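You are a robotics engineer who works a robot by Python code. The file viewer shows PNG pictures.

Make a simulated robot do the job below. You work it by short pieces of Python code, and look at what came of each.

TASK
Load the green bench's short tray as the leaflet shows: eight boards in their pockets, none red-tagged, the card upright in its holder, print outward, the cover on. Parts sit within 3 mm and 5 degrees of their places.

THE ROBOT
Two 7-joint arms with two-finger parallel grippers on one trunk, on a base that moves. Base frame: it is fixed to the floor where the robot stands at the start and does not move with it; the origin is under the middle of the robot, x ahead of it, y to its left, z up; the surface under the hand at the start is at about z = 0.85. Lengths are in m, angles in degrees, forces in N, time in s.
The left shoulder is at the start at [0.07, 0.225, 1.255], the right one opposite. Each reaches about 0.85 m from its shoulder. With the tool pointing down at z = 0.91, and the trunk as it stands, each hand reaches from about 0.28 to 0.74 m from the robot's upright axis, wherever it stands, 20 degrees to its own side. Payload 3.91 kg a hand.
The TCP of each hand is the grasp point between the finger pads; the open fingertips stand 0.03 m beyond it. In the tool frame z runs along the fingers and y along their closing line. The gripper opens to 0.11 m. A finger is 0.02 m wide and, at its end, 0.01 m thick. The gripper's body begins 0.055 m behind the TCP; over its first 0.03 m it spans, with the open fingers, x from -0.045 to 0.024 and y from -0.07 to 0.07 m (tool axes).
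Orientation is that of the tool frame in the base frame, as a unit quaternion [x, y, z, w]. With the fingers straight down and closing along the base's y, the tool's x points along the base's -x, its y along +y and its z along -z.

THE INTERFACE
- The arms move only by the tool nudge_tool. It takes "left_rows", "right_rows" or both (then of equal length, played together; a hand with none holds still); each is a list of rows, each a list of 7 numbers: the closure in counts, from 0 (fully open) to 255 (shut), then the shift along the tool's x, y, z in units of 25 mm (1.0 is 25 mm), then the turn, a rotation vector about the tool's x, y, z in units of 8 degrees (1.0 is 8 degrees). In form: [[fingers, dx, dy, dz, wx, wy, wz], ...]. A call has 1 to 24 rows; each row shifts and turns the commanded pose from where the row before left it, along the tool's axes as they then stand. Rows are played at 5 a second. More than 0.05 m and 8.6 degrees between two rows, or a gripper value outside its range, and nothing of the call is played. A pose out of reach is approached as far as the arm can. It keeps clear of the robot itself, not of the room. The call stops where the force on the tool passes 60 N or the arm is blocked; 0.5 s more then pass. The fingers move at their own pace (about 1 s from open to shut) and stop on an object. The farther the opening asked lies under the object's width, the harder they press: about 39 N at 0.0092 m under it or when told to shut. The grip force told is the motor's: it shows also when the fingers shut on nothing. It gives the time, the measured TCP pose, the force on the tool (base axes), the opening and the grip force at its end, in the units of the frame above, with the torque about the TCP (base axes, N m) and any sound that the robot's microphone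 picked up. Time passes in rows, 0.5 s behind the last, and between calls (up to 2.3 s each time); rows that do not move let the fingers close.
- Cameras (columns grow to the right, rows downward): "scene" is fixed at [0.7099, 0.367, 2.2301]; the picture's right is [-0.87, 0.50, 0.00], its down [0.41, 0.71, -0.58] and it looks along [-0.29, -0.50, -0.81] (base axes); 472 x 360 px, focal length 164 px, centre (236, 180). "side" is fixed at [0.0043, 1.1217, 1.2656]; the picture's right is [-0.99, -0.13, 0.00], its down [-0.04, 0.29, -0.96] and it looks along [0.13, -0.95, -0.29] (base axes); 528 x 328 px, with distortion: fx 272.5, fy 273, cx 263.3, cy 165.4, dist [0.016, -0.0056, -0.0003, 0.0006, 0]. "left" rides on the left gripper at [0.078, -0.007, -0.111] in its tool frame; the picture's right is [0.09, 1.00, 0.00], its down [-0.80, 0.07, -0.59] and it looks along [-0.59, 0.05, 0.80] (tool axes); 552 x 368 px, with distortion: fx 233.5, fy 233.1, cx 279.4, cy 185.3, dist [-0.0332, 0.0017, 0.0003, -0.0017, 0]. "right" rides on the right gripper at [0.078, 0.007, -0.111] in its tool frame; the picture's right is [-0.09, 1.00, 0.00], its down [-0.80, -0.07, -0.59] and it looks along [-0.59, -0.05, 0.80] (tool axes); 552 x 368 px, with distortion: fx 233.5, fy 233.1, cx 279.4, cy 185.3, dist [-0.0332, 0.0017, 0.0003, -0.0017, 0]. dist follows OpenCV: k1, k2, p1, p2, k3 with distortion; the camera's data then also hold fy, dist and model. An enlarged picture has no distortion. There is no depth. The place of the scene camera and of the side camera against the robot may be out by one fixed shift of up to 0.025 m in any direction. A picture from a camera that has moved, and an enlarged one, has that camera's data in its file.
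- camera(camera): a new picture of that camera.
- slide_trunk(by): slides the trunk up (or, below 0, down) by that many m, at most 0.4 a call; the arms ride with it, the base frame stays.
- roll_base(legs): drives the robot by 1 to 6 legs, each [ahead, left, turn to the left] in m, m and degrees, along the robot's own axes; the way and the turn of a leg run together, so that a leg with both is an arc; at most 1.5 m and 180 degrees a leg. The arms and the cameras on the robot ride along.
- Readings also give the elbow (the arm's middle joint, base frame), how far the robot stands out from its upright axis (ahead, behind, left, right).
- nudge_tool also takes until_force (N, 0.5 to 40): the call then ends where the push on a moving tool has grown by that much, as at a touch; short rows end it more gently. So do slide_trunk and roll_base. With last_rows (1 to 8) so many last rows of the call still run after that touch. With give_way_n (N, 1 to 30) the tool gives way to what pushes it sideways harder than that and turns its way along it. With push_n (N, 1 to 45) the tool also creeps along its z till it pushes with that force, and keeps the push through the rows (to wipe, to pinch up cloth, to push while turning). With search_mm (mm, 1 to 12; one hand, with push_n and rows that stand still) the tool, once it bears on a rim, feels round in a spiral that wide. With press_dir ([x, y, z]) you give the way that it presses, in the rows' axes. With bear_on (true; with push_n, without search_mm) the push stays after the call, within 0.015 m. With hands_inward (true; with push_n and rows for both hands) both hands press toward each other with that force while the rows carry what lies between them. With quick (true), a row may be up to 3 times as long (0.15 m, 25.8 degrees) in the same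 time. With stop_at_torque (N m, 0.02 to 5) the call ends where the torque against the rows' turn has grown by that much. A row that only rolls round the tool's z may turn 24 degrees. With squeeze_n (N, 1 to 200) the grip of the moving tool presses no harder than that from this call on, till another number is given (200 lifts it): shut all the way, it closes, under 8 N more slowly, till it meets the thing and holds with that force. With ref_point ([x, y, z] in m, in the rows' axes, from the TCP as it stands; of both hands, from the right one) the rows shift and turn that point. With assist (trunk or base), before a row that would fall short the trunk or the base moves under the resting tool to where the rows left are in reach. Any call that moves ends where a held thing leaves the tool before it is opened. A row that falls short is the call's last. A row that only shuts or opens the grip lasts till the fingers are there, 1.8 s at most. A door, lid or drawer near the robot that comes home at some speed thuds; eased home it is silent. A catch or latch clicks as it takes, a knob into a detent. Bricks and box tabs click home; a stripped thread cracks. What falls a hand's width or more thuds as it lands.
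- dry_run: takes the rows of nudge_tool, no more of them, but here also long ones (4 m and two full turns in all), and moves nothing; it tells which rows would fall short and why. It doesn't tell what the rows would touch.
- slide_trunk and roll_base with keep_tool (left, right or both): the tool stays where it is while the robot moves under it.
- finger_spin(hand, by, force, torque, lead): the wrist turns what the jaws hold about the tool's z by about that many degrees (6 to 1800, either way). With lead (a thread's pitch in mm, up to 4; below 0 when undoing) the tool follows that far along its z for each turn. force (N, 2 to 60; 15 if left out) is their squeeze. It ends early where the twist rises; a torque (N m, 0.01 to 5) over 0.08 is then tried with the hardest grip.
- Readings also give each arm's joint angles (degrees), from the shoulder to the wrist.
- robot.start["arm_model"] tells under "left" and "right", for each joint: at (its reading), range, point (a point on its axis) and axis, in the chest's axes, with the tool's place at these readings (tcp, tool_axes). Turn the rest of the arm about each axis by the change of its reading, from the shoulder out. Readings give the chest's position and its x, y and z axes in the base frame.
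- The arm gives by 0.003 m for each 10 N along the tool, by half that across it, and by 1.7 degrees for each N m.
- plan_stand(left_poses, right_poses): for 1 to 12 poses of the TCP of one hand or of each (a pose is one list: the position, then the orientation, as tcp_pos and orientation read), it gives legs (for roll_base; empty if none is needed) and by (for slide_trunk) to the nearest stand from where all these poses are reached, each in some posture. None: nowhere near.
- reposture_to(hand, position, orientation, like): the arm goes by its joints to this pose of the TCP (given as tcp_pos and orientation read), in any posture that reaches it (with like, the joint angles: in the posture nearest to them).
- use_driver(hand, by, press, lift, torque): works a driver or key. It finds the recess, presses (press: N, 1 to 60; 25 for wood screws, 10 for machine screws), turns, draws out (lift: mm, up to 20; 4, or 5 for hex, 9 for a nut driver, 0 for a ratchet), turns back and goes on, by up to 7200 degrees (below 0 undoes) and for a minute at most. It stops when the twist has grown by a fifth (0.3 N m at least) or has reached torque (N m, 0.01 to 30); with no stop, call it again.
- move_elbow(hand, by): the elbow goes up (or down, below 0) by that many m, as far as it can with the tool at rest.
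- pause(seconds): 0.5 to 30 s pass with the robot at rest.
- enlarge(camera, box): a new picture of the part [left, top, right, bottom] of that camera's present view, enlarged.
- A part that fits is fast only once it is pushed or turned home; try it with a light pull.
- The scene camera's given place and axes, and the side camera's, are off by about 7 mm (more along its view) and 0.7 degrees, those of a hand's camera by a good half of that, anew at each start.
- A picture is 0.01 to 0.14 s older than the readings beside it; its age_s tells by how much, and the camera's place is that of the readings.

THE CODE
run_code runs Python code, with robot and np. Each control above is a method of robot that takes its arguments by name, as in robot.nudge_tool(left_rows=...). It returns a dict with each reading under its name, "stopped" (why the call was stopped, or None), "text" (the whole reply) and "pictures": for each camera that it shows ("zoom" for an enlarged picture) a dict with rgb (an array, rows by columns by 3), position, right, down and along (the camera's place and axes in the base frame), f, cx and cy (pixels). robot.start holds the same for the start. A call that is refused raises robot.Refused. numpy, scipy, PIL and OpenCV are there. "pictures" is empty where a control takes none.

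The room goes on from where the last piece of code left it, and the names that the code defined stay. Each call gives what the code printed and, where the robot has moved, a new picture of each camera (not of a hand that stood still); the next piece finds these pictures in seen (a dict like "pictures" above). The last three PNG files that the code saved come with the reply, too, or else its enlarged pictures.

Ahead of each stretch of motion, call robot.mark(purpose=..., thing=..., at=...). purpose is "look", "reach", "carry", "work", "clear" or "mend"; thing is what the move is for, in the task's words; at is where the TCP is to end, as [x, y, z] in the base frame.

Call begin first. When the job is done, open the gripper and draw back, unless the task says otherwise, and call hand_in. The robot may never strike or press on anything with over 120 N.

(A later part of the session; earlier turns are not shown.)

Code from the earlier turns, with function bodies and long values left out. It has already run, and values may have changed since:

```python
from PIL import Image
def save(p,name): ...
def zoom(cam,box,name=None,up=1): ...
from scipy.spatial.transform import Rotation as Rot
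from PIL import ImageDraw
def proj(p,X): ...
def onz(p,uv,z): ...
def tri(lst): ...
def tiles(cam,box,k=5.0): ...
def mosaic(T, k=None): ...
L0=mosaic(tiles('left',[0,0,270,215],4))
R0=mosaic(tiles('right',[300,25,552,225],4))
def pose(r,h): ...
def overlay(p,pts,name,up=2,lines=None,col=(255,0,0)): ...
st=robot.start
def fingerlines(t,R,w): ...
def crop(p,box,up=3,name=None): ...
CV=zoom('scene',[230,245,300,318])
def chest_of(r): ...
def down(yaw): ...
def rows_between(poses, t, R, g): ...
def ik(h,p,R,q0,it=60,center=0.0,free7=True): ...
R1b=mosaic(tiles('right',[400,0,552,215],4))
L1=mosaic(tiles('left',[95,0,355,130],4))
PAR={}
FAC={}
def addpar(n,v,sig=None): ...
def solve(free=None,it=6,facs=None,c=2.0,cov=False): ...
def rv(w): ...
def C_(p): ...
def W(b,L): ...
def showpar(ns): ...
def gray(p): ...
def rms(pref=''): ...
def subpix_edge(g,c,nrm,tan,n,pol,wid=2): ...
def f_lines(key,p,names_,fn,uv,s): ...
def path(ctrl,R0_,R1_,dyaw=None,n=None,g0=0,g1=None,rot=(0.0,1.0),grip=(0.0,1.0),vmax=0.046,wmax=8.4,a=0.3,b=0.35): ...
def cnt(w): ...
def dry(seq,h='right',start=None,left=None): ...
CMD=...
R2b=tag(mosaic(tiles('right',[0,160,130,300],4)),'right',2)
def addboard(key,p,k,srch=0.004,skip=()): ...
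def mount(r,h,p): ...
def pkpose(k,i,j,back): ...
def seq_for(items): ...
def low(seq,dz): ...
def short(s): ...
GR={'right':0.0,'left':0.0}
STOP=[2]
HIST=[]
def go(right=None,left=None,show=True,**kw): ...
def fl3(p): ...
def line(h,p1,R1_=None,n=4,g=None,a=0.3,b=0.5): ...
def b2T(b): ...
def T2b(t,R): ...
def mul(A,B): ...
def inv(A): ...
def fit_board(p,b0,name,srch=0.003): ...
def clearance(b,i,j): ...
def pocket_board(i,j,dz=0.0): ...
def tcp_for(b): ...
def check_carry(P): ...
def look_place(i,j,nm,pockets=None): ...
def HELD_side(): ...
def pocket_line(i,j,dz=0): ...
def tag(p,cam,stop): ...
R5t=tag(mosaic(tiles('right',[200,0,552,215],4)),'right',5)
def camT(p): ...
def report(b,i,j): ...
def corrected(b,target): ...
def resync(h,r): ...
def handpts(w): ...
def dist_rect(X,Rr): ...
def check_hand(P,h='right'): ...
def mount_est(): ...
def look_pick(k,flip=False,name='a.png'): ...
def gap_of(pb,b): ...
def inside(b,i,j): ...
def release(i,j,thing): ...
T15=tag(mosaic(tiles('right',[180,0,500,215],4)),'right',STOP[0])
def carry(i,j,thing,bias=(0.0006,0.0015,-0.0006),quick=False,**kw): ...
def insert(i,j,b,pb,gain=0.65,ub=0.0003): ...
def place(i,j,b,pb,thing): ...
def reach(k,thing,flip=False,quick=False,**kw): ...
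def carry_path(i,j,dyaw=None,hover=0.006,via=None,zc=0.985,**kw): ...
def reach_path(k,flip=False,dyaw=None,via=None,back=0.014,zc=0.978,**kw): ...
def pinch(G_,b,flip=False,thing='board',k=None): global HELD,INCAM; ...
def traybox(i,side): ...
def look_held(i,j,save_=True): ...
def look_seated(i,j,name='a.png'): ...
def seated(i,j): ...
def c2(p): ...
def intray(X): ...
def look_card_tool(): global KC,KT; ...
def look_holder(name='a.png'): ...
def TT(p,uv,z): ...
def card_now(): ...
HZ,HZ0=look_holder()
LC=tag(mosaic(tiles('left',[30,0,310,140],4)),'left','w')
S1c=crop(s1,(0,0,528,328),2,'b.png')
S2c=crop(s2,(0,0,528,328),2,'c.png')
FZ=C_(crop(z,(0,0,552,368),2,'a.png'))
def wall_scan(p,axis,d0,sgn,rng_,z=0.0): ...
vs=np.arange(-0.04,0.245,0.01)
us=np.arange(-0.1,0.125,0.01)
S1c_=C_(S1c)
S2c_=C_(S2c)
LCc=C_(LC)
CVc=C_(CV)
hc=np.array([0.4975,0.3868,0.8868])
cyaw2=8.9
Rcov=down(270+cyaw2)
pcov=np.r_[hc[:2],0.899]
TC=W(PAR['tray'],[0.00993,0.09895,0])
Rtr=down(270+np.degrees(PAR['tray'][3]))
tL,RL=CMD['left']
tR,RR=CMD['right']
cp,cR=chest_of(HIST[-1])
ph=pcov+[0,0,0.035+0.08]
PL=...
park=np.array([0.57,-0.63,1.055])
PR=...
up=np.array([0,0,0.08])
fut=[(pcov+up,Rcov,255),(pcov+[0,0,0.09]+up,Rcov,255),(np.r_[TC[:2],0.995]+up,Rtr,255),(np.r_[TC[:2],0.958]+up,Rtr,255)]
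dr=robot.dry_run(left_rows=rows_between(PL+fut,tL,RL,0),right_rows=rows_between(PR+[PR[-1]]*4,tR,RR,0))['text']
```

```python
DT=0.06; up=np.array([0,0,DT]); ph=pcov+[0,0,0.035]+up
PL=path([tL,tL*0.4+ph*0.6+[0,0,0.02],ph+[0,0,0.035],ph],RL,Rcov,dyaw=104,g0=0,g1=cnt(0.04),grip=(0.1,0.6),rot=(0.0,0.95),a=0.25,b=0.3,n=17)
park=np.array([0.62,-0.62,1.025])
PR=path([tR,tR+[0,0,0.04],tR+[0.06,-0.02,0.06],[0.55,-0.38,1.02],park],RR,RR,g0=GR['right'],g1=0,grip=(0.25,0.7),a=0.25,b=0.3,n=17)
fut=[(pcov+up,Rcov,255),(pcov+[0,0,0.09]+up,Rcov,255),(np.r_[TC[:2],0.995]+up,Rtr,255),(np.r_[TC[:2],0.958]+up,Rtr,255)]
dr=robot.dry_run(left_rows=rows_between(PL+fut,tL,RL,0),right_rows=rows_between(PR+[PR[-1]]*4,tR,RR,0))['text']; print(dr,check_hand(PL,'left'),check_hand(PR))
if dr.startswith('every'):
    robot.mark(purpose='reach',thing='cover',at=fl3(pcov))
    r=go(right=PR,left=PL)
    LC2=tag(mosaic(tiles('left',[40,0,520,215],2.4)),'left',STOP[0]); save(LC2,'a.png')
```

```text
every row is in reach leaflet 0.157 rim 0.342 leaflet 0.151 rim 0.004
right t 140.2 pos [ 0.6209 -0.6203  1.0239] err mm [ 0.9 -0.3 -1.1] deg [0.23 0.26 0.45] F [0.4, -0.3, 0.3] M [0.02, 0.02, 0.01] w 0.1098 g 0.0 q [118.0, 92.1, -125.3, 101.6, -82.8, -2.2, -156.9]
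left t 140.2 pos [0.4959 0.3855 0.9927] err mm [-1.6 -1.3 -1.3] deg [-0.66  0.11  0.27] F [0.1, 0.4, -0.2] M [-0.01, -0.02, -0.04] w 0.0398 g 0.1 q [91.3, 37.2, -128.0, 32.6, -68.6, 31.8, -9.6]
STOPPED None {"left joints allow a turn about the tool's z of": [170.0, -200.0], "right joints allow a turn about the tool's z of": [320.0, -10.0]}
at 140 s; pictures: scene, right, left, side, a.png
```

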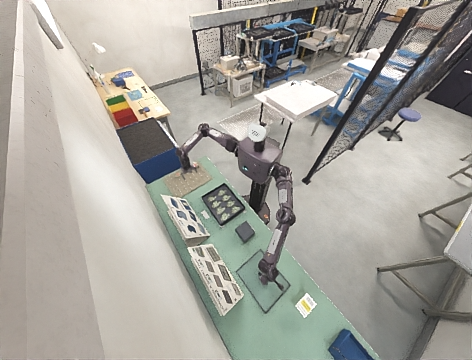

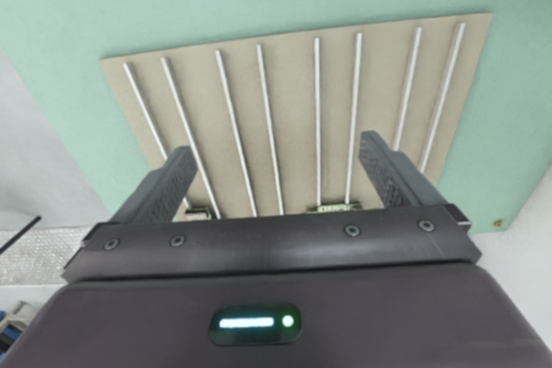

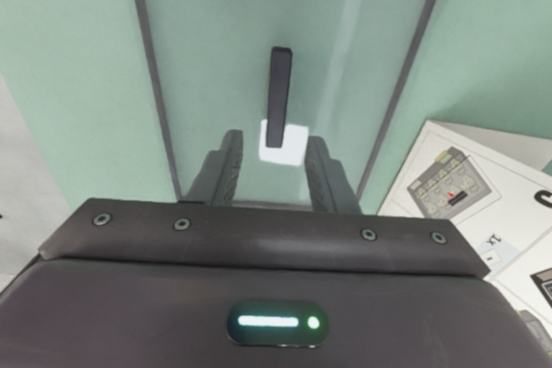

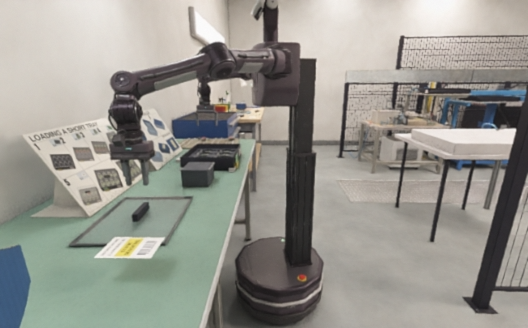

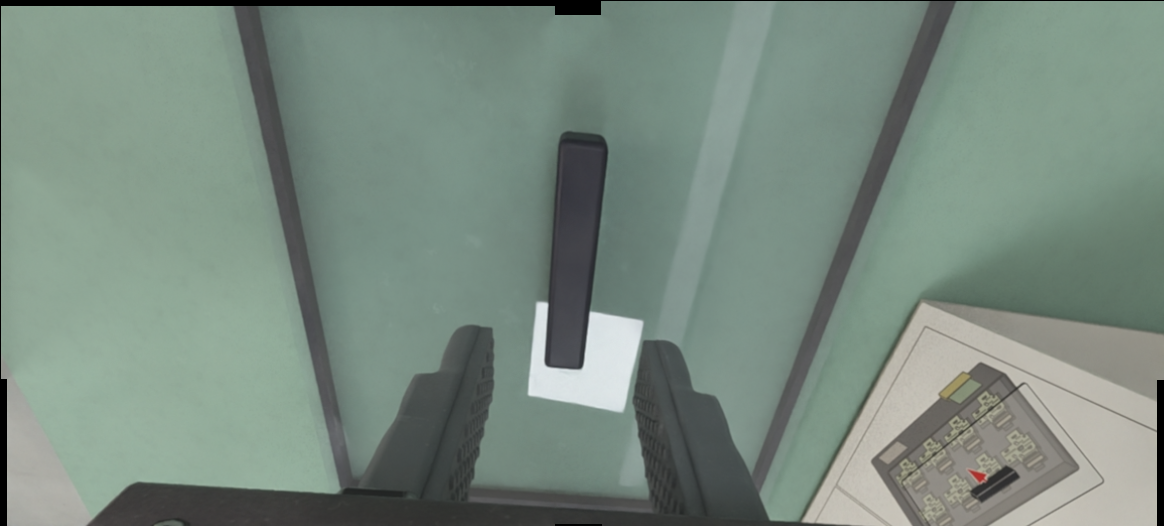

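```python
addpar('cov',[0.496,0.388,0.8605,np.radians(8.9),0,0],[0.02,0.02,0.002,0.1,0.001,0.001])
addpar('cd',[0.1243,0.1543,0.009,0.044,0.026,0.0,0.0],[0.002,0.002,0.002,0.003,0.003,0.002,0.003]) # lip a,b ; handle half w, half l, top h, offset u,v
def cov_lines(s,ids):
    a,b_,hw,hl,hh,ou,ov=s; L={'near':([-a,-b_,0],[-a,b_,0]),'far':([a,-b_,0],[a,b_,0]),'right':([-a,-b_,0],[a,-b_,0]),'left':([-a,b_,0],[a,b_,0]),
      'hn':([ou-hw,ov-hl,hh-0.002],[ou-hw,ov+hl,hh-0.002]),'hf':([ou+hw,ov-hl,hh-0.002],[ou+hw,ov+hl,hh-0.002]),
      'hr':([ou-hw,ov-hl+0.0005,hh-0.001],[ou+hw,ov-hl+0.0005,hh-0.001]),'hl':([ou-hw,ov+hl-0.0005,hh-0.001],[ou+hw,ov+hl-0.0005,hh-0.001]),
      'hlf':([ou-hw,ov+hl,0.004],[ou+hw,ov+hl,0.004]),'hrf':([ou-hw,ov-hl,0.004],[ou+hw,ov-hl,0.004])}
    return np.array([L[i][0] for i in ids]),np.array([L[i][1] for i in ids])
def cov_edges(key,p,obj,which,srch=0.004,name=None,mask=None,sig=0.0002):
    pc=C_(p); g=gray(p); ids=[]; UV=[]; b=PAR[obj]
    for w in which:
        A,B=[W(b,q)[0] for q in cov_lines(PAR['cd'],[w])]; ctr=W(b,[0,0,0.024 if w[0]=='h' else 0]); n=3 if w in('hr','hl','hlf','hrf') else (8 if w[0]=='h' else 24)
        for f_ in np.linspace(0.3,0.7,n) if n==3 else np.linspace(0.07,0.93,n):
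            X=A+(B-A)*f_
            if (X-pc['position'])@pc['along']<0.04: continue
            c=proj(pc,X); tan=proj(pc,X+(B-A)*0.01)-c; tan/=np.linalg.norm(tan); nrm=np.array([-tan[1],tan[0]])
            o_=(A+B)/2-ctr; o_[2]=0; o_/=np.linalg.norm(o_); dn=(proj(pc,X+o_*0.001)-c)@nrm
            if dn<0: nrm=-nrm; dn=-dn
            o=subpix_edge(g,c,nrm,tan,max(5,srch*1000*dn+2),1)
            if o is None or o[1]<15 or (mask and not mask(o[0])): continue
            ids.append(w); UV.append(o[0])
    if name:
        I=Image.fromarray(np.asarray(p['rgb']).astype(np.uint8)); D=ImageDraw.Draw(I)
        for w in which:
            A,B=[W(b,q)[0] for q in cov_lines(PAR['cd'],[w])]; X=np.linspace(A,B,40); X=X[(X-pc['position'])@pc['along']>0.04]; D.line([tuple(q) for q in proj(pc,X)],fill=(255,60,60))
        for u,v in UV: D.ellipse([u-2,v-2,u+2,v+2],outline=(0,255,0))
        I.save(name)
    if not ids: return 0
    mm=p['f']/np.linalg.norm(pc['position']-b[:3])
    f_lines(key,p,[obj,'cd'],lambda b,s:tuple(W(b,q) for q in cov_lines(s,ids)),UV,max(0.5,sig*mm)); return {w:ids.count(w) for w in set(ids)}
for it in range(3):
    s_=0.005 if it==0 else 0.002
    print(cov_edges('cvLC',LC,'cov',['near','left','hn','hf','hl','hrf'],s_,'a.png',mask=lambda q:q[1]>25),cov_edges('cvLC2',LC2,'cov',['near','far','hn','hf','hr','hlf'],s_,'b.png',mask=lambda q:q[1]<470),cov_edges('cvCV',CV,'cov',['near','far','left','right'],s_+0.002,'c.png',sig=0.0008))
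    if it==0: addpar('n_cv',np.zeros(6),1)
    keep=[k for k in FAC if not(k.startswith('fth') or k.startswith('ftc') or k.startswith('ftg') or k.startswith('fts'))]
    solve(free=['cov','cd',LC['stop'],LC2['stop']] if it==0 else None,facs=keep,it=3)
showpar(['cov','cd','e_left','e_scene',LC['stop'],LC2['stop']]); print(PAR['cd']*1000,rms('cv'))
```

```text
{'near': 24, 'left': 18, 'hf': 8, 'hn': 8, 'hl': 3, 'hrf': 3} {'near': 18, 'hlf': 3, 'far': 18, 'hf': 8, 'hn': 8, 'hr': 3} {'left': 24, 'near': 24, 'right': 24, 'far': 24}
{'near': 24, 'left': 18, 'hf': 8, 'hn': 8, 'hl': 3, 'hrf': 3} {'near': 18, 'hlf': 3, 'far': 18, 'hf': 8, 'hn': 8, 'hr': 3} {'left': 24, 'near': 24, 'right': 24, 'far': 24}
{'near': 24, 'left': 18, 'hf': 8, 'hn': 8, 'hl': 3, 'hrf': 3} {'near': 18, 'hlf': 3, 'far': 18, 'hf': 8, 'hn': 8, 'hr': 3} {'left': 24, 'near': 24, 'right': 24, 'far': 24}
cov [0.4974 0.3869 0.8591] [ 8.6 -0.  -0. ]
cd [0.1245 0.1542 0.009  0.0454 0.0257 0.0001 0.0006]
e_left [0.09 0.29 0.2 ] [2.9 5.2 7.9]
e_scene [-0.46  0.42  0.17] [-2.9 12.1  2.6]
n_left_w [-0.02 -0.01  0.  ] [-0.1 -0.2 -0.1]
n_left_60 [ 0.14  0.03 -0.12] [-0.2  0.3 -0.3]
[124.4541 154.2479   8.9576  45.3577  25.6746   0.093    0.6245] {'cvLC': 0.19, 'cvLC2': 0.3, 'cvCV': 0.33}
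at 140 s; pictures: a.png, b.png, c.png
```

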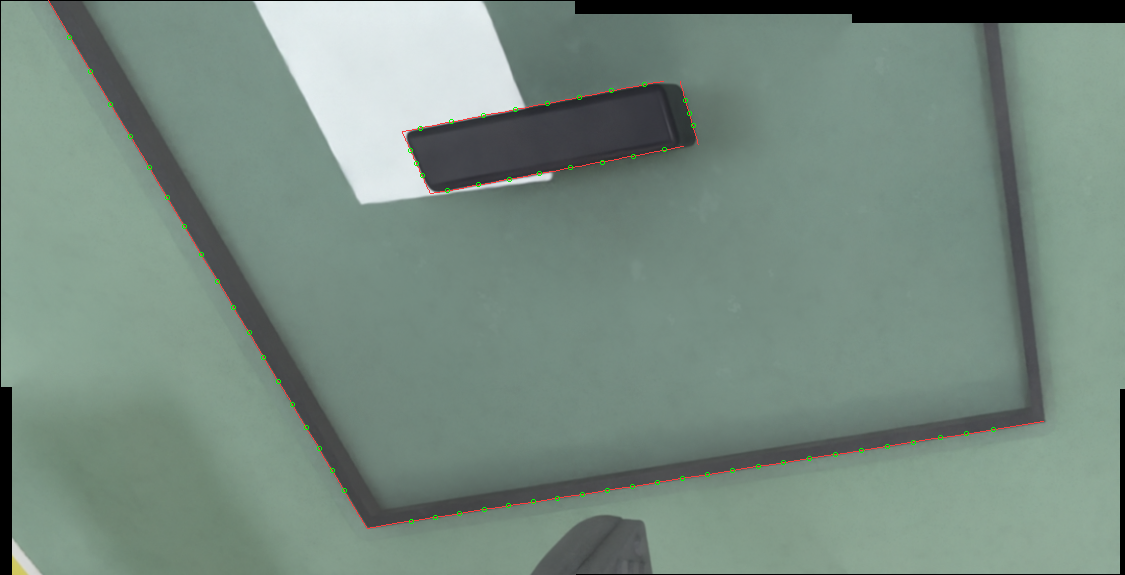

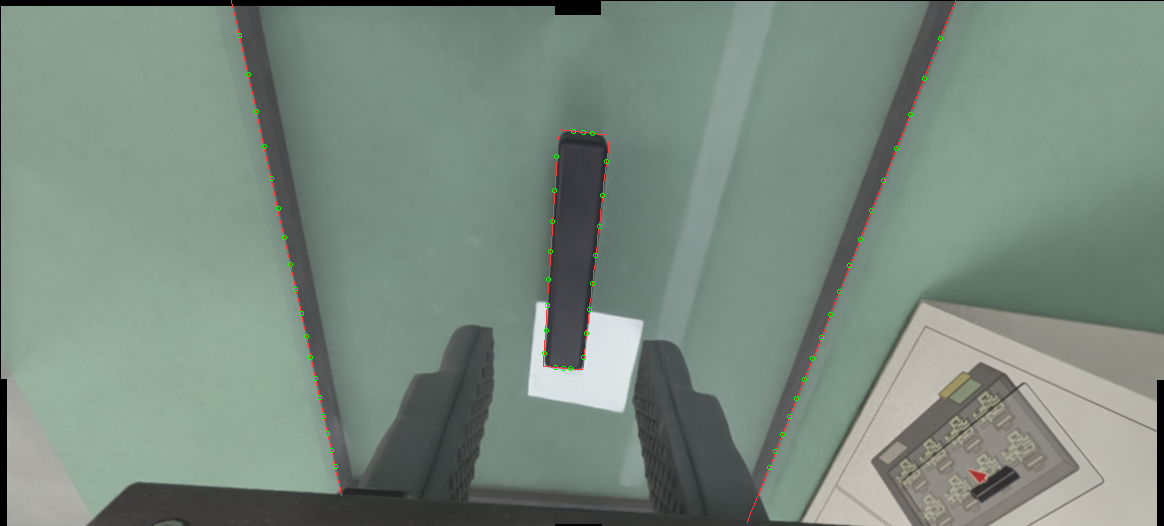

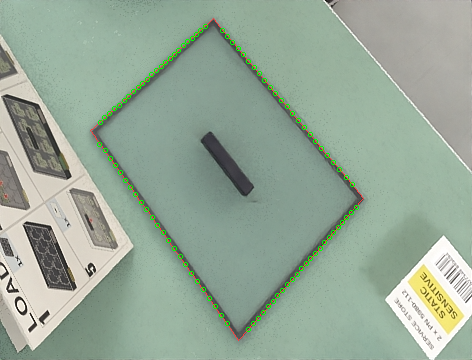

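```python
r=robot.slide_trunk(by=-DT); STOP[0]+=1; HIST.append(r); print(r['stopped'],r['left_tcp_pos'],r['right_tcp_pos'],r['left_joint angles'],r['chest position'])
for h in CMD: CMD[h]=(CMD[h][0]-[0,0,DT],CMD[h][1]); print(h,(pose(r,h)[0]-CMD[h][0])*1000)
def mountL():
    o=np.array([0.0784,-0.0070,-0.1111]); C=np.array([[0.0880,0.9961,0.0012],[-0.8012,0.0715,-0.5942],[-0.592,0.0513,0.8043]]); U,_,Vt=np.linalg.svd(C); C=U@Vt
    e=PAR['e_left']; return o+e[3:]@C,Rot.from_matrix((rv(e[:3]).T@C).T)
def look_cover(obj='cov',name='a.png',which=('near','far','hn','hf','hr','hlf'),w=0.04,srch=0.004):
    p=tag(mosaic(tiles('left',[0,0,552,215],2.8)),'left',STOP[0]); key='cv%d'%STOP[0]
    for s_ in (srch,0.0015):
        n=cov_edges(key,p,obj,list(which),s_,None); solve(free=[p['stop']],facs=[key])
    cov_edges(key,p,obj,list(which),0.0015,name); print(n,rms(key)); showpar([p['stop']])
    return p
LC3=look_cover(); tool=mul(camT(LC3),inv(mountL())); d=mul(inv(b2T(PAR['cov'])),tool); print('tool in cover frame',d[0]*1000,np.degrees((d[1]*down(270).inv()).as_rotvec()))
z=tag(zoom('left',[205,100,345,193]),'left',STOP[0]); overlay(C_(z),[],'b.png',2,fingerlines(*tool,0.04))
```

```text
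None [0.4966, 0.3853, 0.9348] [0.6198, -0.6202, 0.9641] [92.0, 37.2, -129.8, 33.4, -67.6, 33.0, -8.5] [0.1131, -0.2793, 1.2736]
right [-0.2 -0.2 -0.9]
left [-0.9 -1.5  0.8]
{'hf': 2, 'near': 2, 'hn': 2, 'far': 2} {'cv61': 4.34}
n_left_61 [ 0.    0.06 -0.08] [ 0.9  0.1 -0. ]
tool in cover frame [-0.0151 -1.4172 76.4625] [-0.6865  0.0349  0.4883]
at 141 s; pictures: scene, right, left, side, a.png, b.png
```

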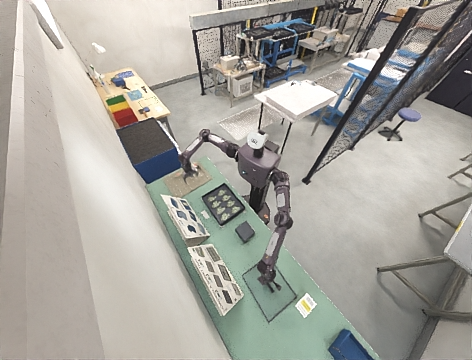

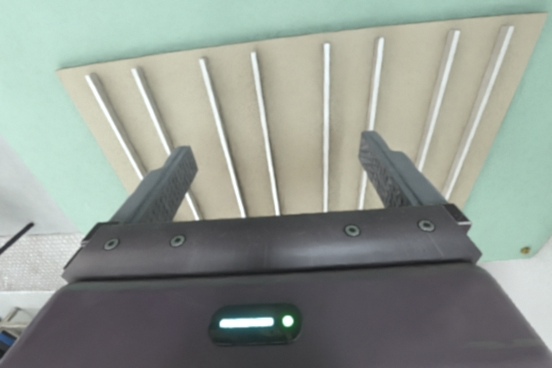

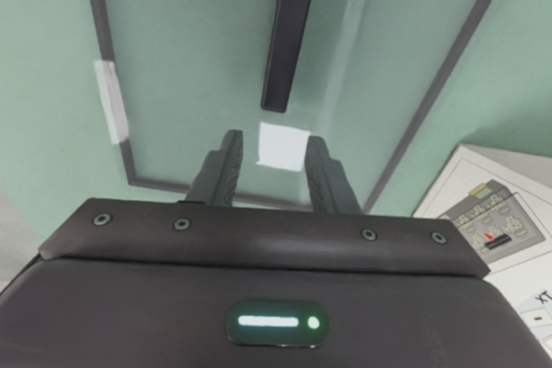

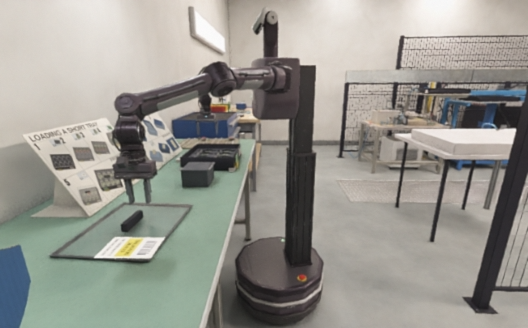

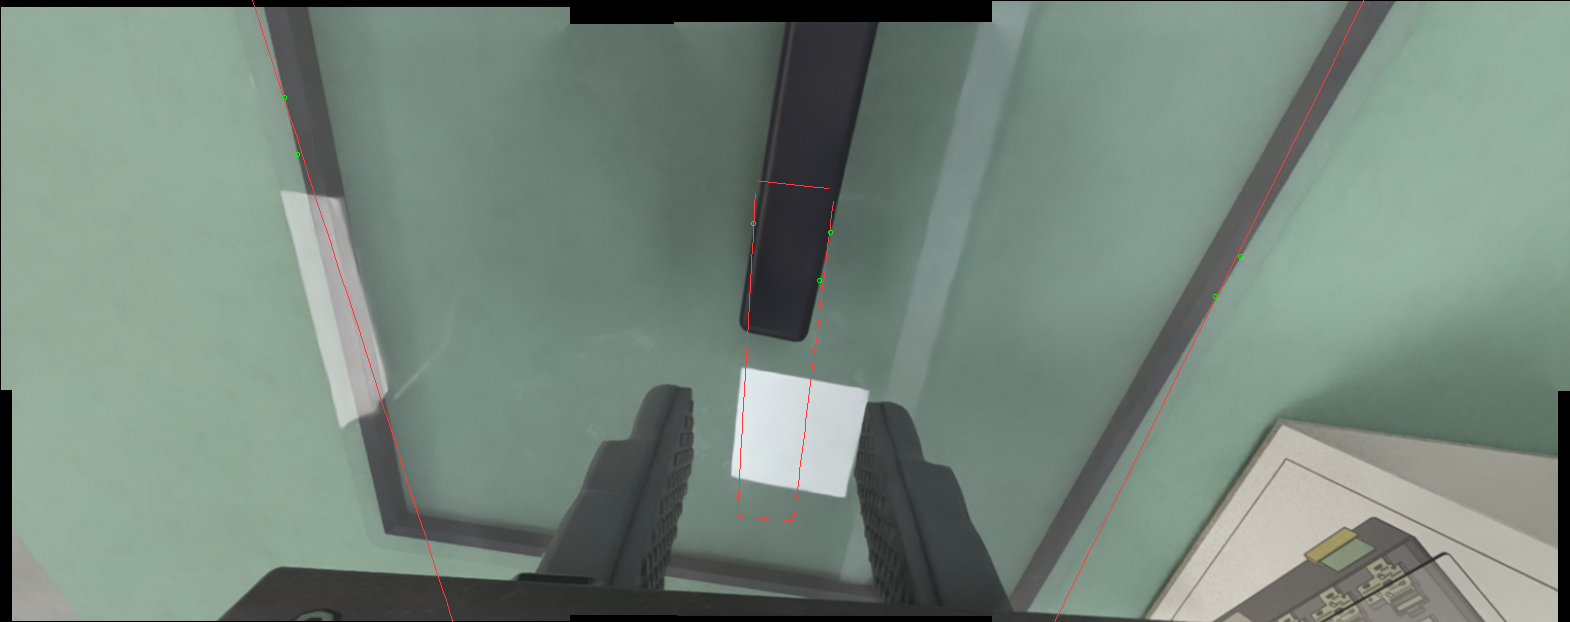

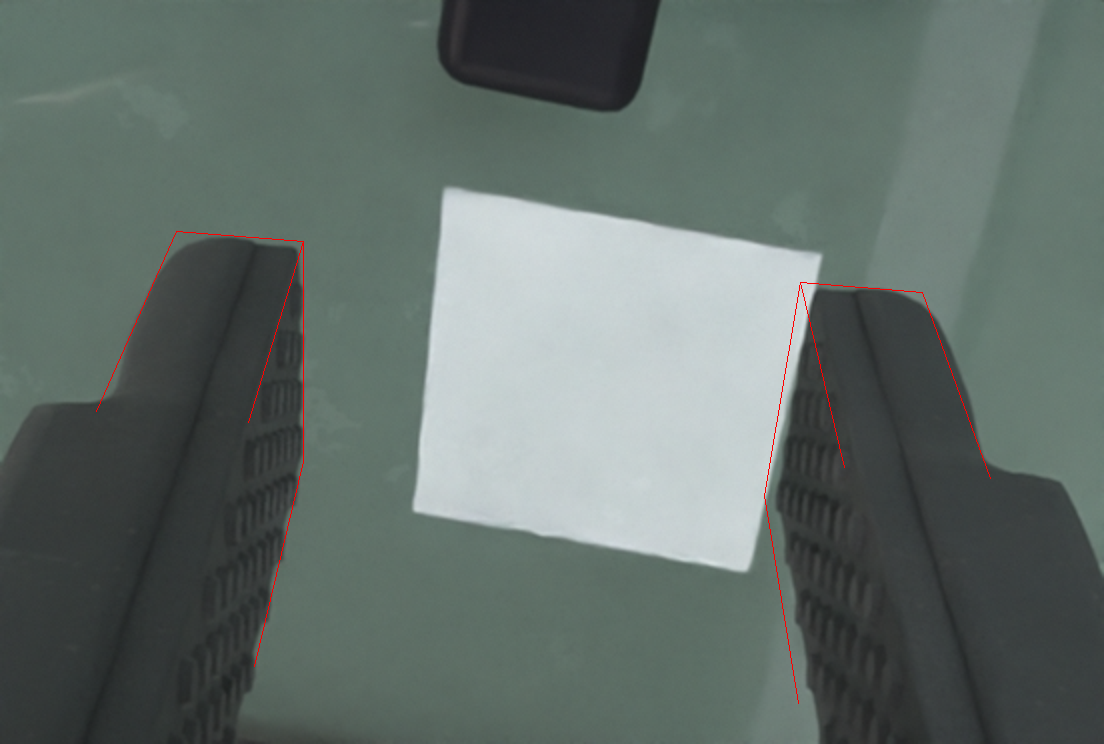

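```python
print(HIST[-1]['text'])
FAC.pop('cv61',None); PAR[LC3['stop']][:]=0
a=zoom('scene',[225,240,320,325],'b.png',2); CV2=tag(a,'scene',0)
tz=zoom('scene',[192,178,252,232],'c.png',2)
l1=robot.camera(camera='left')['pictures']['left']; print('change since',np.abs(l1['rgb'].astype(float)-seen['left']['rgb']).mean())
pc_=C_(LC3); h1=onz(pc_,np.array([(739,325),(809,337),(790,22),(878,22)],float),0.883); print(h1)
dv_=(h1[2]+h1[3])/2-(h1[0]+h1[1])/2; dv_/=np.linalg.norm(dv_); yw=np.arctan2(-dv_[0],dv_[1]); c0=(h1[0]+h1[1])/2+dv_*0.044; print(c0,np.degrees(yw))
addpar('cov2',[c0[0],c0[1],PAR['cov'][2],yw,0,0],[0.02,0.02,0.0005,0.1,0.001,0.001])
msk=lambda q:(q[1]>28) and q[1]<560 and not(540<q[0]<700 and q[1]>380) and not (q[0]<400 and 185<q[1]<435)
for s_ in (0.005,0.002,0.0015):
    print(cov_edges('cv61',LC3,'cov2',['near','far','right','hn','hf','hr'],s_,'a.png',mask=msk)); solve(free=['cov2',LC3['stop']],facs=['cv61'])
showpar(['cov','cov2',LC3['stop']]); print(rms('cv61'))
```

```text
time: 141.5
left_tcp_pos: [0.4966, 0.3853, 0.9348]
left_orientation: [0.648, 0.761, -0.005, 0.003]
left_wrist_force: [1.1, 0.5, -0.7]
left_moment: [-0.01, -0.01, 0.01]
left_width: 0.0398
left_grasp_force: 0.0
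left_joint angles: [92.0, 37.2, -129.8, 33.4, -67.6, 33.0, -8.5]
left_elbow: [0.2761, 0.1949, 1.2681]
right_tcp_pos: [0.6198, -0.6202, 0.9641]
right_orientation: [0.666, 0.746, 0.001, -0.003]
right_wrist_force: [-0.4, -0.4, 0.7]
right_moment: [-0.01, -0.03, -0.03]
right_width: 0.1098
right_grasp_force: 0.1
right_joint angles: [102.9, 91.8, -110.6, 101.7, -82.3, -1.7, -156.8]
right_elbow: [0.3628, -0.7523, 1.2698]
trunk travel left (down, up): [-0.77, 0.17]
robot x, y, heading: [0.1083, -0.2829, 19.9]
stands out: [0.65, 0.265, 0.6, 0.582]
chest position: [0.1131, -0.2793, 1.2736]
chest axes: [[0.9409, 0.3387, -0.0035], [-0.3387, 0.9409, 0.0004], [0.0034, 0.0008, 1.0]]
change since 11.469550777147658
[[0.483  0.4006 0.883 ]
 [0.5012 0.4019 0.883 ]
 [0.481  0.4621 0.883 ]
 [0.498  0.4663 0.883 ]]
[0.4903 0.4452 0.883 ] 2.3431246553193192
{'near': 4, 'far': 14, 'hf': 6, 'right': 4, 'hn': 5, 'hr': 3}
{'near': 4, 'far': 14, 'hf': 6, 'right': 5, 'hn': 5, 'hr': 3}
{'near': 4, 'far': 14, 'hf': 6, 'right': 5, 'hn': 5, 'hr': 3}
cov [0.4974 0.3869 0.8591] [ 8.6 -0.  -0. ]
cov2 [0.4898 0.4444 0.8592] [2.3 0.  0. ]
n_left_61 [-0.02  0.01  0.01] [ 0.  -0.2  0.3]
{'cv61': 0.65}
at 141 s; pictures: b.png, c.png, a.png
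```

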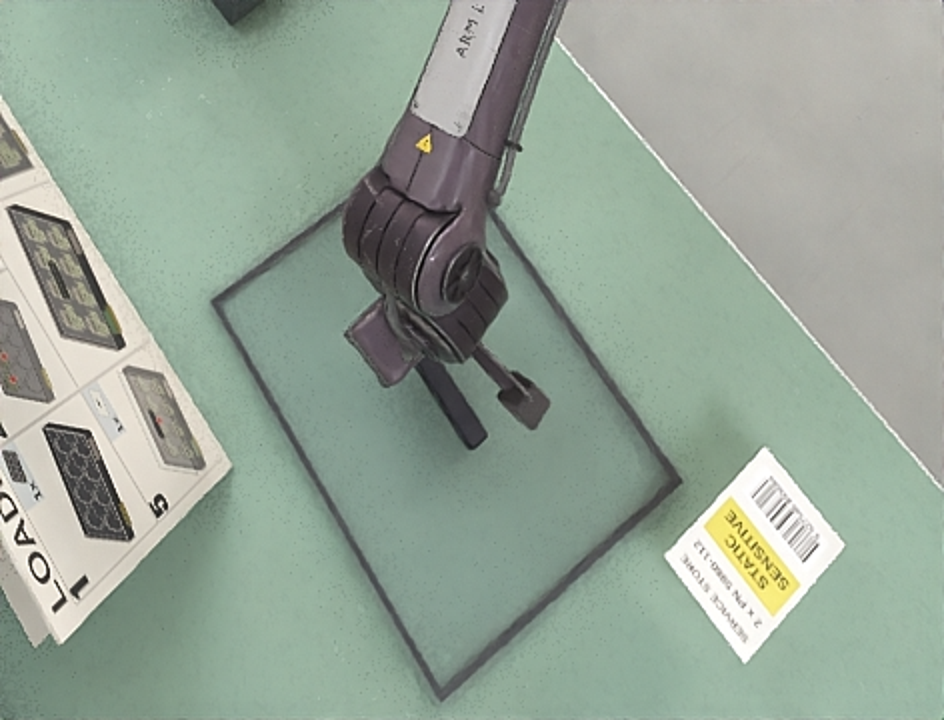

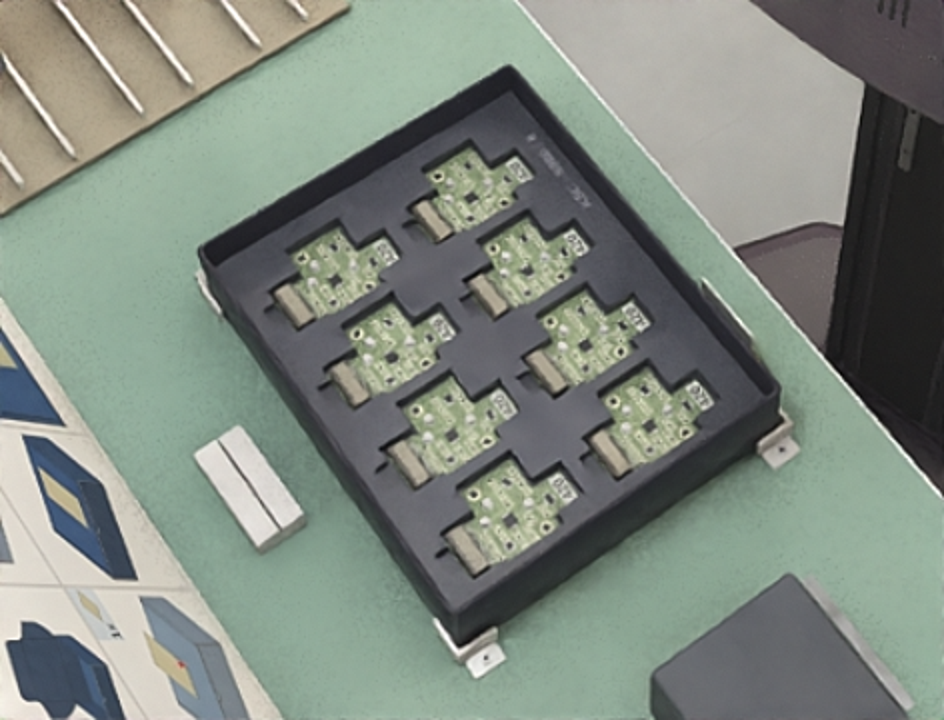

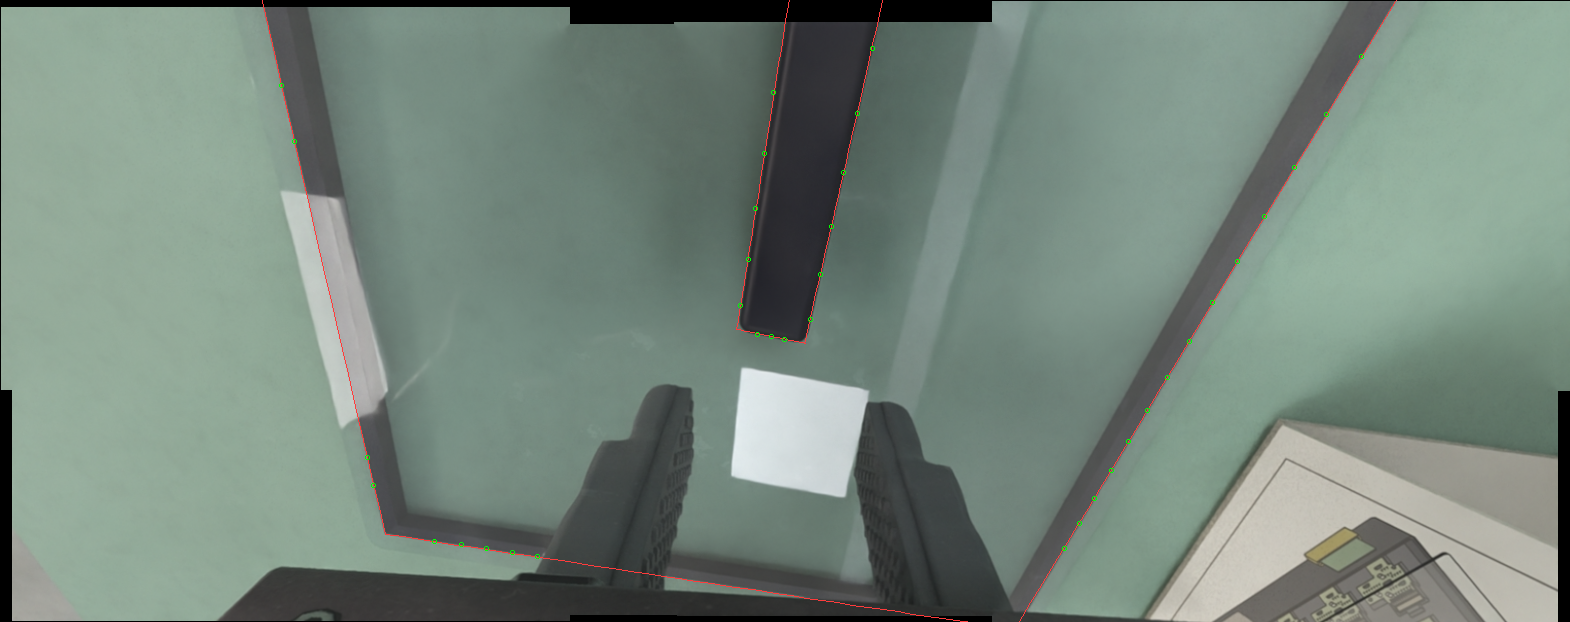

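```python
z=tag(zoom('left',[215,50,345,137]),'left',STOP[0]); cov_edges('tmp',z,'cov2',['hn','hf','hr'],0.002,'a.png'); print(rms('tmp')); FAC.pop('tmp')
sl=tag(zoom('side',[40,195,200,275]),'side',0); SL=C_(crop(sl,(0,0,528,328),2,'b.png'))
c2_=PAR['cov2']; pcov=np.r_[c2_[:2],0.897]; Rcov=down(270+np.degrees(c2_[3])); tL,RL=CMD['left']
seq=[(pcov+[0,0,0.03],Rcov),(pcov,Rcov),(pcov+[0,0,0.03],Rcov),(pcov+[0,-0.05,0.09],Rcov),(np.r_[TC[:2],0.995],Rtr),(np.r_[TC[:2],0.955],Rtr),(np.r_[TC[:2],1.05],Rtr)]
print(robot.dry_run(left_rows=rows_between(seq,tL,RL,0))['text'])
base=np.array([0.1083,-0.2829,19.9]); cp,cR=chest_of(HIST[-1])
def moved(P,nb):
    Rb=Rot.from_euler('z',base[2]-nb[2],degrees=True); return (Rb.apply(np.asarray(P[0])-[nb[0],nb[1],0])+[base[0],base[1],0],Rb*P[1])
for nb in [base,(0.108,-0.228,19.9),(0.125,-0.24,19.9),(0.115,-0.245,17),(0.13,-0.26,16)]:
    s2=[moved(P,nb) for P in seq]; out=[]
    for P in (s2[1],s2[4],s2[5]):
        q,e,pts=ik('left',cR.T@(P[0]-cp),Rot.from_matrix(cR.T)*P[1],[90,30,-125,50,-65,25,-10],it=50,center=20); out.append((np.round(q).tolist(),round(e,4)))
    print(nb,out,robot.dry_run(left_rows=rows_between(s2,tL,RL,0))['text'][:150])
```

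```text
{'tmp': 0.81}
left hand would fall short: row 1, 2, 3 (row 1: joint 3 at its end (1 is at the shoulder); short by 0.025 m and 3.0 degrees; another posture of the arm reaches the last pose; with assist the robot looks for a place from which the rows are in reach)
[ 0.1083 -0.2829 19.9   ] [([78.0, 28.0, -147.0, 8.0, -33.0, 67.0, 11.0], np.float64(0.1018)), ([114.0, -11.0, -112.0, 98.0, -60.0, 19.0, 96.0], np.float64(0.0)), ([105.0, -12.0, -114.0, 95.0, -62.0, 13.0, 93.0], np.float64(0.0))] left hand would fall short: row 1, 2, 3 (row 1: joint 3 at its end (1 is at the shoulder); short by 0.025 m and 3.0 degrees; another posture of the ar
(0.108, -0.228, 19.9) [([84.0, 34.0, -125.0, 26.0, -67.0, 31.0, -18.0], np.float64(0.0)), ([111.0, -20.0, -109.0, 89.0, -64.0, 20.0, 96.0], np.float64(0.0)), ([102.0, -21.0, -110.0, 85.0, -67.0, 13.0, 93.0], np.float64(0.0))] every row is in reach
(0.125, -0.24, 19.9) [([85.0, 38.0, -124.0, 28.0, -67.0, 30.0, -20.0], np.float64(0.0)), ([112.0, -17.0, -109.0, 95.0, -62.0, 19.0, 99.0], np.float64(0.0)), ([103.0, -18.0, -111.0, 91.0, -65.0, 12.0, 96.0], np.float64(0.0))] every row is in reach
(0.115, -0.245, 17) [([84.0, 40.0, -124.0, 25.0, -67.0, 31.0, -21.0], np.float64(0.0)), ([113.0, -14.0, -111.0, 96.0, -61.0, 19.0, 100.0], np.float64(0.0)), ([105.0, -15.0, -112.0, 93.0, -63.0, 13.0, 97.0], np.float64(0.0))] every row is in reach
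(0.13, -0.26, 16) [([84.0, 43.0, -124.0, 26.0, -67.0, 31.0, -23.0], np.float64(0.0)), ([114.0, -10.0, -112.0, 103.0, -60.0, 18.0, 103.0], np.float64(0.0)), ([106.0, -11.0, -113.0, 100.0, -62.0, 11.0, 100.0], np.float64(0.0))] every row is in reach
at 141 s; pictures: scene, side, a.png, b.png
```

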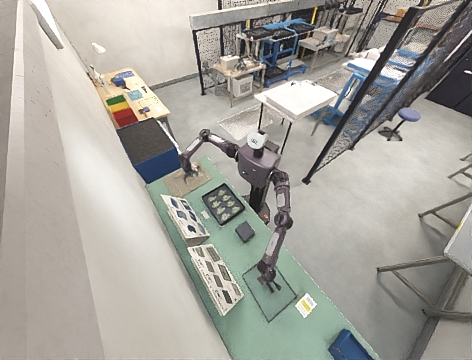

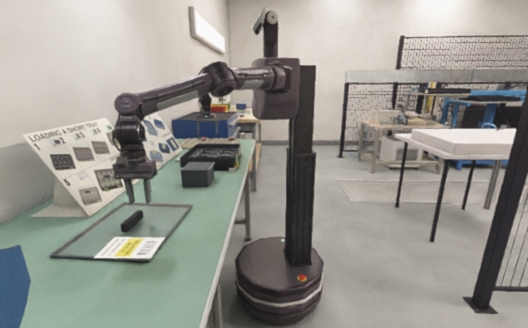

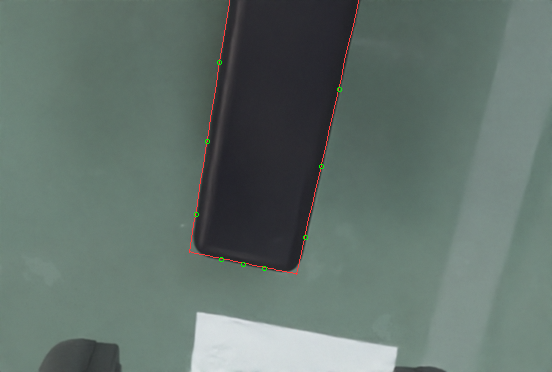

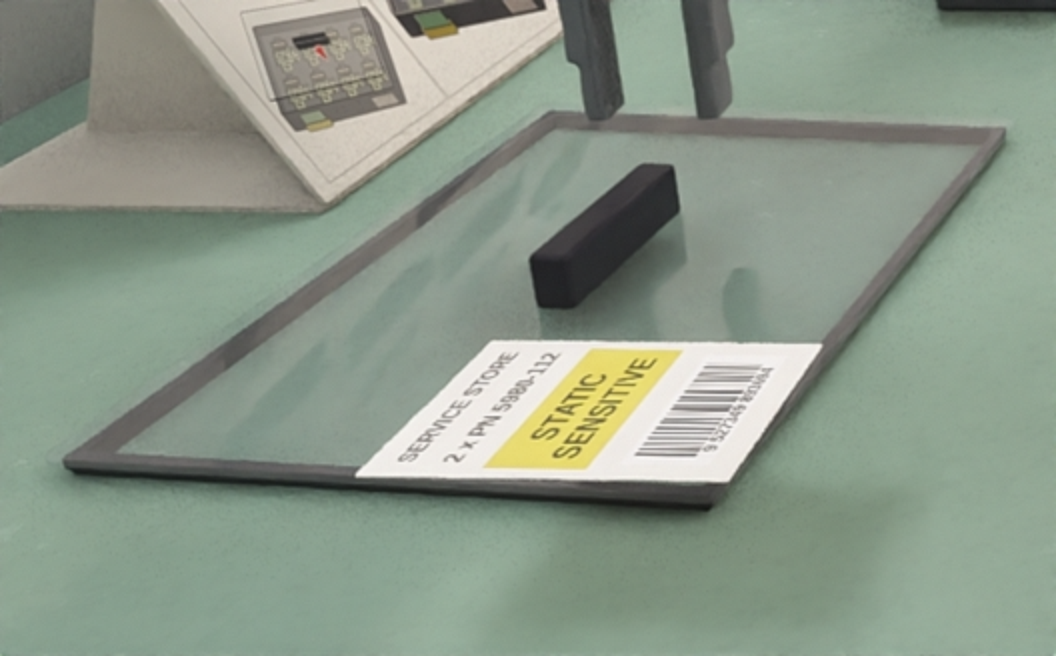

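```python
CV2c=C_(crop(CV2,(0,0,472,360),2))
for nm,a_,b_ in [('far -y',(490,340),(664,556)),('near -y',(823,344),(765,447)),('near +y',(727,483),(847,541)),('far +y',(356,476),(745,662))]:
    print(nm,tri([(SL,a_),(CV2c,b_)]))
print(W(PAR['cov2'],[[-0.128,0.158,0],[0.128,0.158,0],[0.128,-0.158,0]]))
print('leaflet 1 bottom left',tri([(SL,(330,204)),(CV2c,(233,466))]))
```

```text
far -y (array([0.4206, 0.6102, 0.928 ]), array([0.0019, 0.0019]))
near -y (array([0.3079, 0.5985, 0.9273]), array([0.0016, 0.0016]))
near +y (array([0.2983, 0.6732, 0.9275]), array([0.0037, 0.0037]))
far +y (array([0.4115, 0.6852, 0.9279]), array([0.0018, 0.0018]))
[[0.3557 0.5972 0.8592]
 [0.6115 0.6073 0.8592]
 [0.624  0.2915 0.8592]]
leaflet 1 bottom left (array([0.6629, 0.4033, 0.858 ]), array([0.0002, 0.0002]))
at 141 s; pictures: none, as the robot has not moved
```

```python
nb=np.array([0.118,-0.24,18.5]); th=np.radians(nb[2]-base[2]); V=np.array([[np.sin(th)/th,-(1-np.cos(th))/th],[(1-np.cos(th))/th,np.sin(th)/th]])
dxy=Rot.from_euler('z',-base[2],degrees=True).apply(np.r_[nb[:2]-base[:2],0])[:2]; al=np.linalg.solve(V,dxy); print(al)
robot.mark(purpose='reach',thing='cover',at=fl3(pcov))
r=robot.roll_base(legs=[[float(al[0]),float(al[1]),float(nb[2]-base[2])]]); STOP[0]+=1; HIST.append(r); print(r['text'])
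nb=np.array(r['robot x, y, heading']); Rb=Rot.from_euler('z',nb[2]-base[2],degrees=True)
for h in CMD: CMD[h]=(Rb.apply(CMD[h][0]-[base[0],base[1],0])+[nb[0],nb[1],0],Rb*CMD[h][1]); print(h,(pose(r,h)[0]-CMD[h][0])*1000)
base=nb
def look_cover(obj,name='a.png',which=('near','far','hn','hf','hr','hlf'),mask=None):
    p=tag(mosaic(tiles('left',[0,0,552,215],2.8)),'left',STOP[0]); key='cv%d'%STOP[0]
    for s_ in (0.005,0.002,0.0015):
        n=cov_edges(key,p,obj,list(which),s_,None,mask=mask); solve(free=[obj],facs=[key])
    cov_edges(key,p,obj,list(which),0.0015,name,mask=mask); print(n,rms(key)); showpar([obj]); return p
addpar('cov3',PAR['cov2'],[0.02,0.02,0.002,0.1,0.004,0.004])
LC4=look_cover('cov3',mask=lambda q:28<q[1]<560); tool=mul(camT(LC4),inv(mountL())); d=mul(inv(b2T(PAR['cov3'])),tool); print('tool in cover frame',d[0]*1000,np.degrees((d[1]*down(270).inv()).as_rotvec()))
```

```text
[0.0233 0.0373]
time: 143.0
left_tcp_pos: [0.5225, 0.4198, 0.9327]
left_orientation: [0.658, 0.753, -0.005, 0.003]
left_wrist_force: [0.2, -0.3, -0.7]
left_moment: [0.01, 0.0, 0.0]
left_width: 0.0398
left_grasp_force: 0.1
left_joint angles: [91.9, 37.2, -129.8, 33.4, -67.6, 32.9, -8.5]
left_elbow: [0.2961, 0.238, 1.2702]
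right_tcp_pos: [0.6229, -0.5885, 0.9656]
right_orientation: [0.678, 0.735, -0.001, -0.002]
right_wrist_force: [-0.4, 0.5, -0.7]
right_moment: [0.0, -0.04, 0.01]
right_width: 0.1098
right_grasp_force: 0.0
right_joint angles: [102.8, 91.7, -110.7, 101.7, -82.2, -1.8, -156.3]
right_elbow: [0.3629, -0.7128, 1.2684]
trunk travel left (down, up): [-0.769, 0.171]
robot x, y, heading: [0.1179, -0.2373, 18.2]
stands out: [0.651, 0.265, 0.601, 0.581]
chest position: [0.1245, -0.2364, 1.2746]
chest axes: [[0.9487, 0.3163, -0.005], [-0.3163, 0.9487, -0.0007], [0.0046, 0.0022, 1.0]]
right [3.5257 0.9318 0.6   ]
left [-4.2962 -0.7591 -1.3   ]
{'hf': 4, 'near': 1, 'hn': 2, 'far': 9} {'cv62': 3.44}
cov3 [0.4854 0.4449 0.8574] [2.5 0.  0.1]
tool in cover frame [ 35.6632 -25.8212  76.0692] [-0.7147  0.0848  5.2105]
at 143 s; pictures: scene, right, left, side, a.png
```

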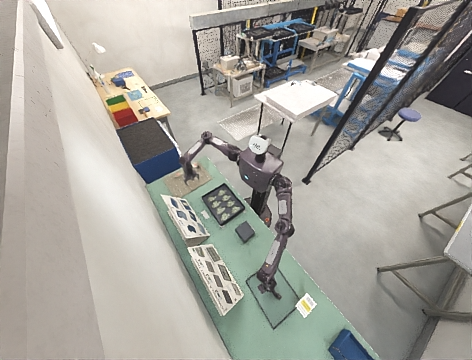

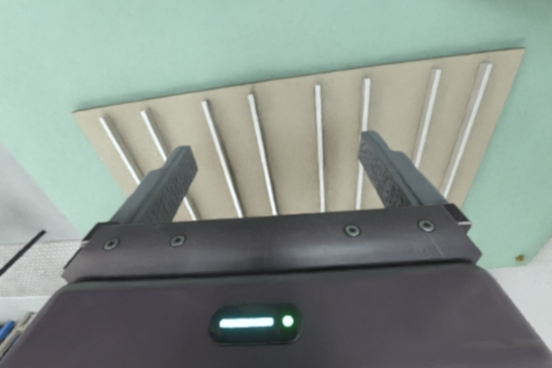

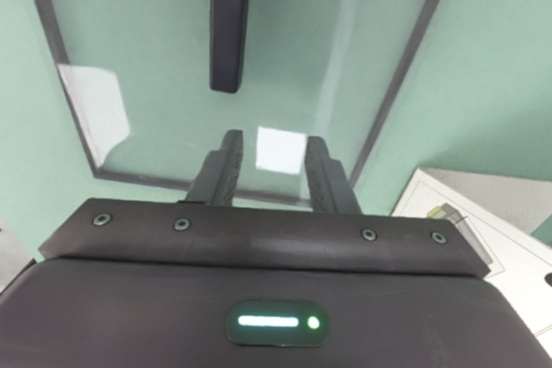

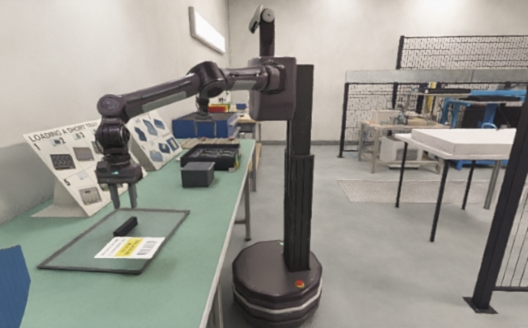

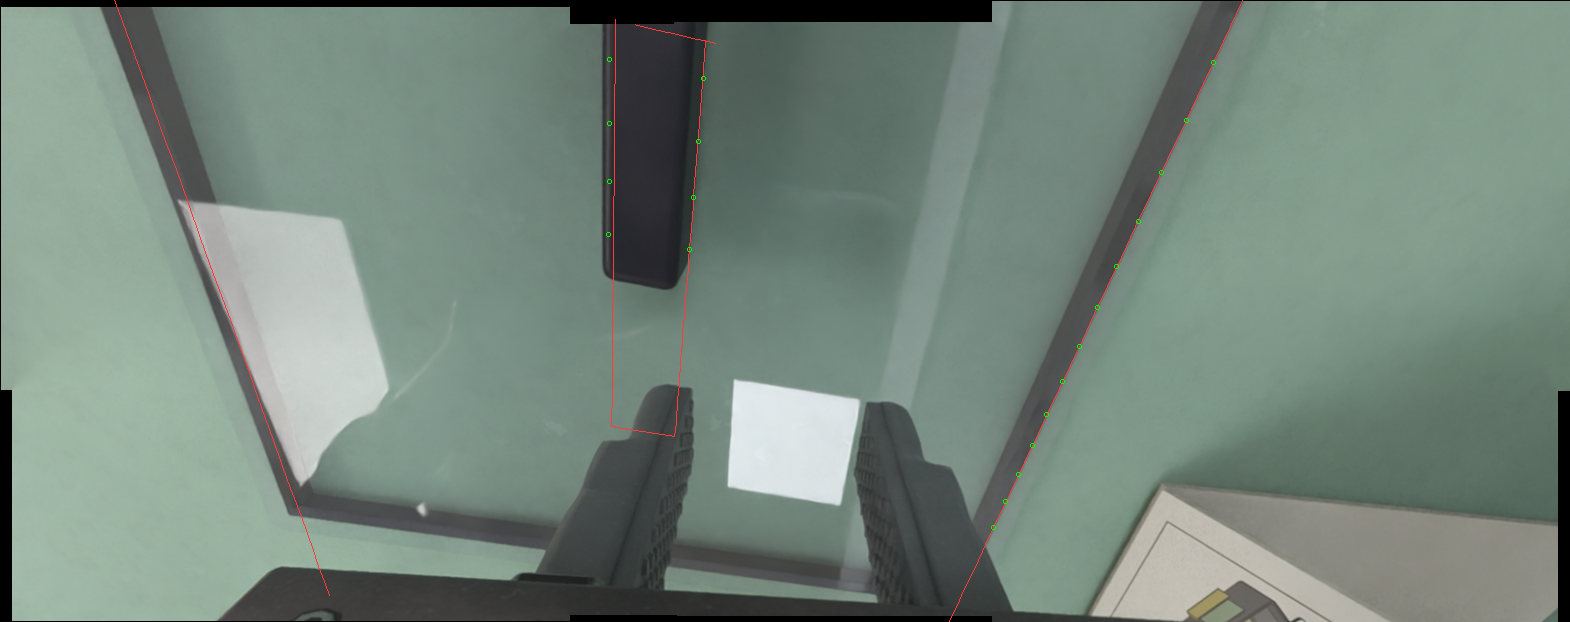

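```python
def refit_cover(p,name,guess_pts,png='a.png'):
    pc_=C_(p); h1=onz(pc_,np.array(guess_pts,float),0.8591)  # near -y lip corner, a point on the near edge
    dv_=h1[1]-h1[0]; dv_/=np.linalg.norm(dv_); yw=np.arctan2(-dv_[0],dv_[1]); du=np.array([np.cos(yw),np.sin(yw),0]); c0=h1[0]+du*PAR['cd'][0]+dv_*PAR['cd'][1]
    addpar(name,[c0[0],c0[1],0.8591,yw,0,0],[0.02,0.02,0.001,0.1,0.003,0.003]); key='cv'+name
    for s_ in (0.005,0.002,0.0015):
        n=cov_edges(key,p,name,['near','far','right','hn','hr'],s_,png,mask=lambda q:28<q[1]<560 and not(540<q[0]<700 and q[1]>380)); solve(free=[name],facs=[key])
    print(n,rms(key)); showpar([name])
FAC.pop('cv62',None); refit_cover(LC4,'cov3',[(289,515),(102,10)])
before=zoom('side',[30,195,200,285],'b.png',2)
r=robot.pause(seconds=1.0); HIST.append(r); STOP[0]+=1; print(r['time'],r['left_tcp_pos'],r['left_wrist_force'],r.get('left_mean force'),[k for k in r if k not in st])
after=zoom('side',[30,195,200,285],'c.png',2)
```

```text
{'near': 10, 'far': 13, 'right': 8, 'hn': 4, 'hr': 3} {'cvcov3': 0.47}
cov3 [0.4817 0.4862 0.8605] [ 2.4 -0.2  0.2]
144.0 [0.5224, 0.4185, 0.9325] [0.4, -1.3, 0.3] [-0.02, 0.11, 0.02] ['left_mean force', 'right_mean force']
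at 144 s; pictures: scene, side, a.png, b.png, c.png
```

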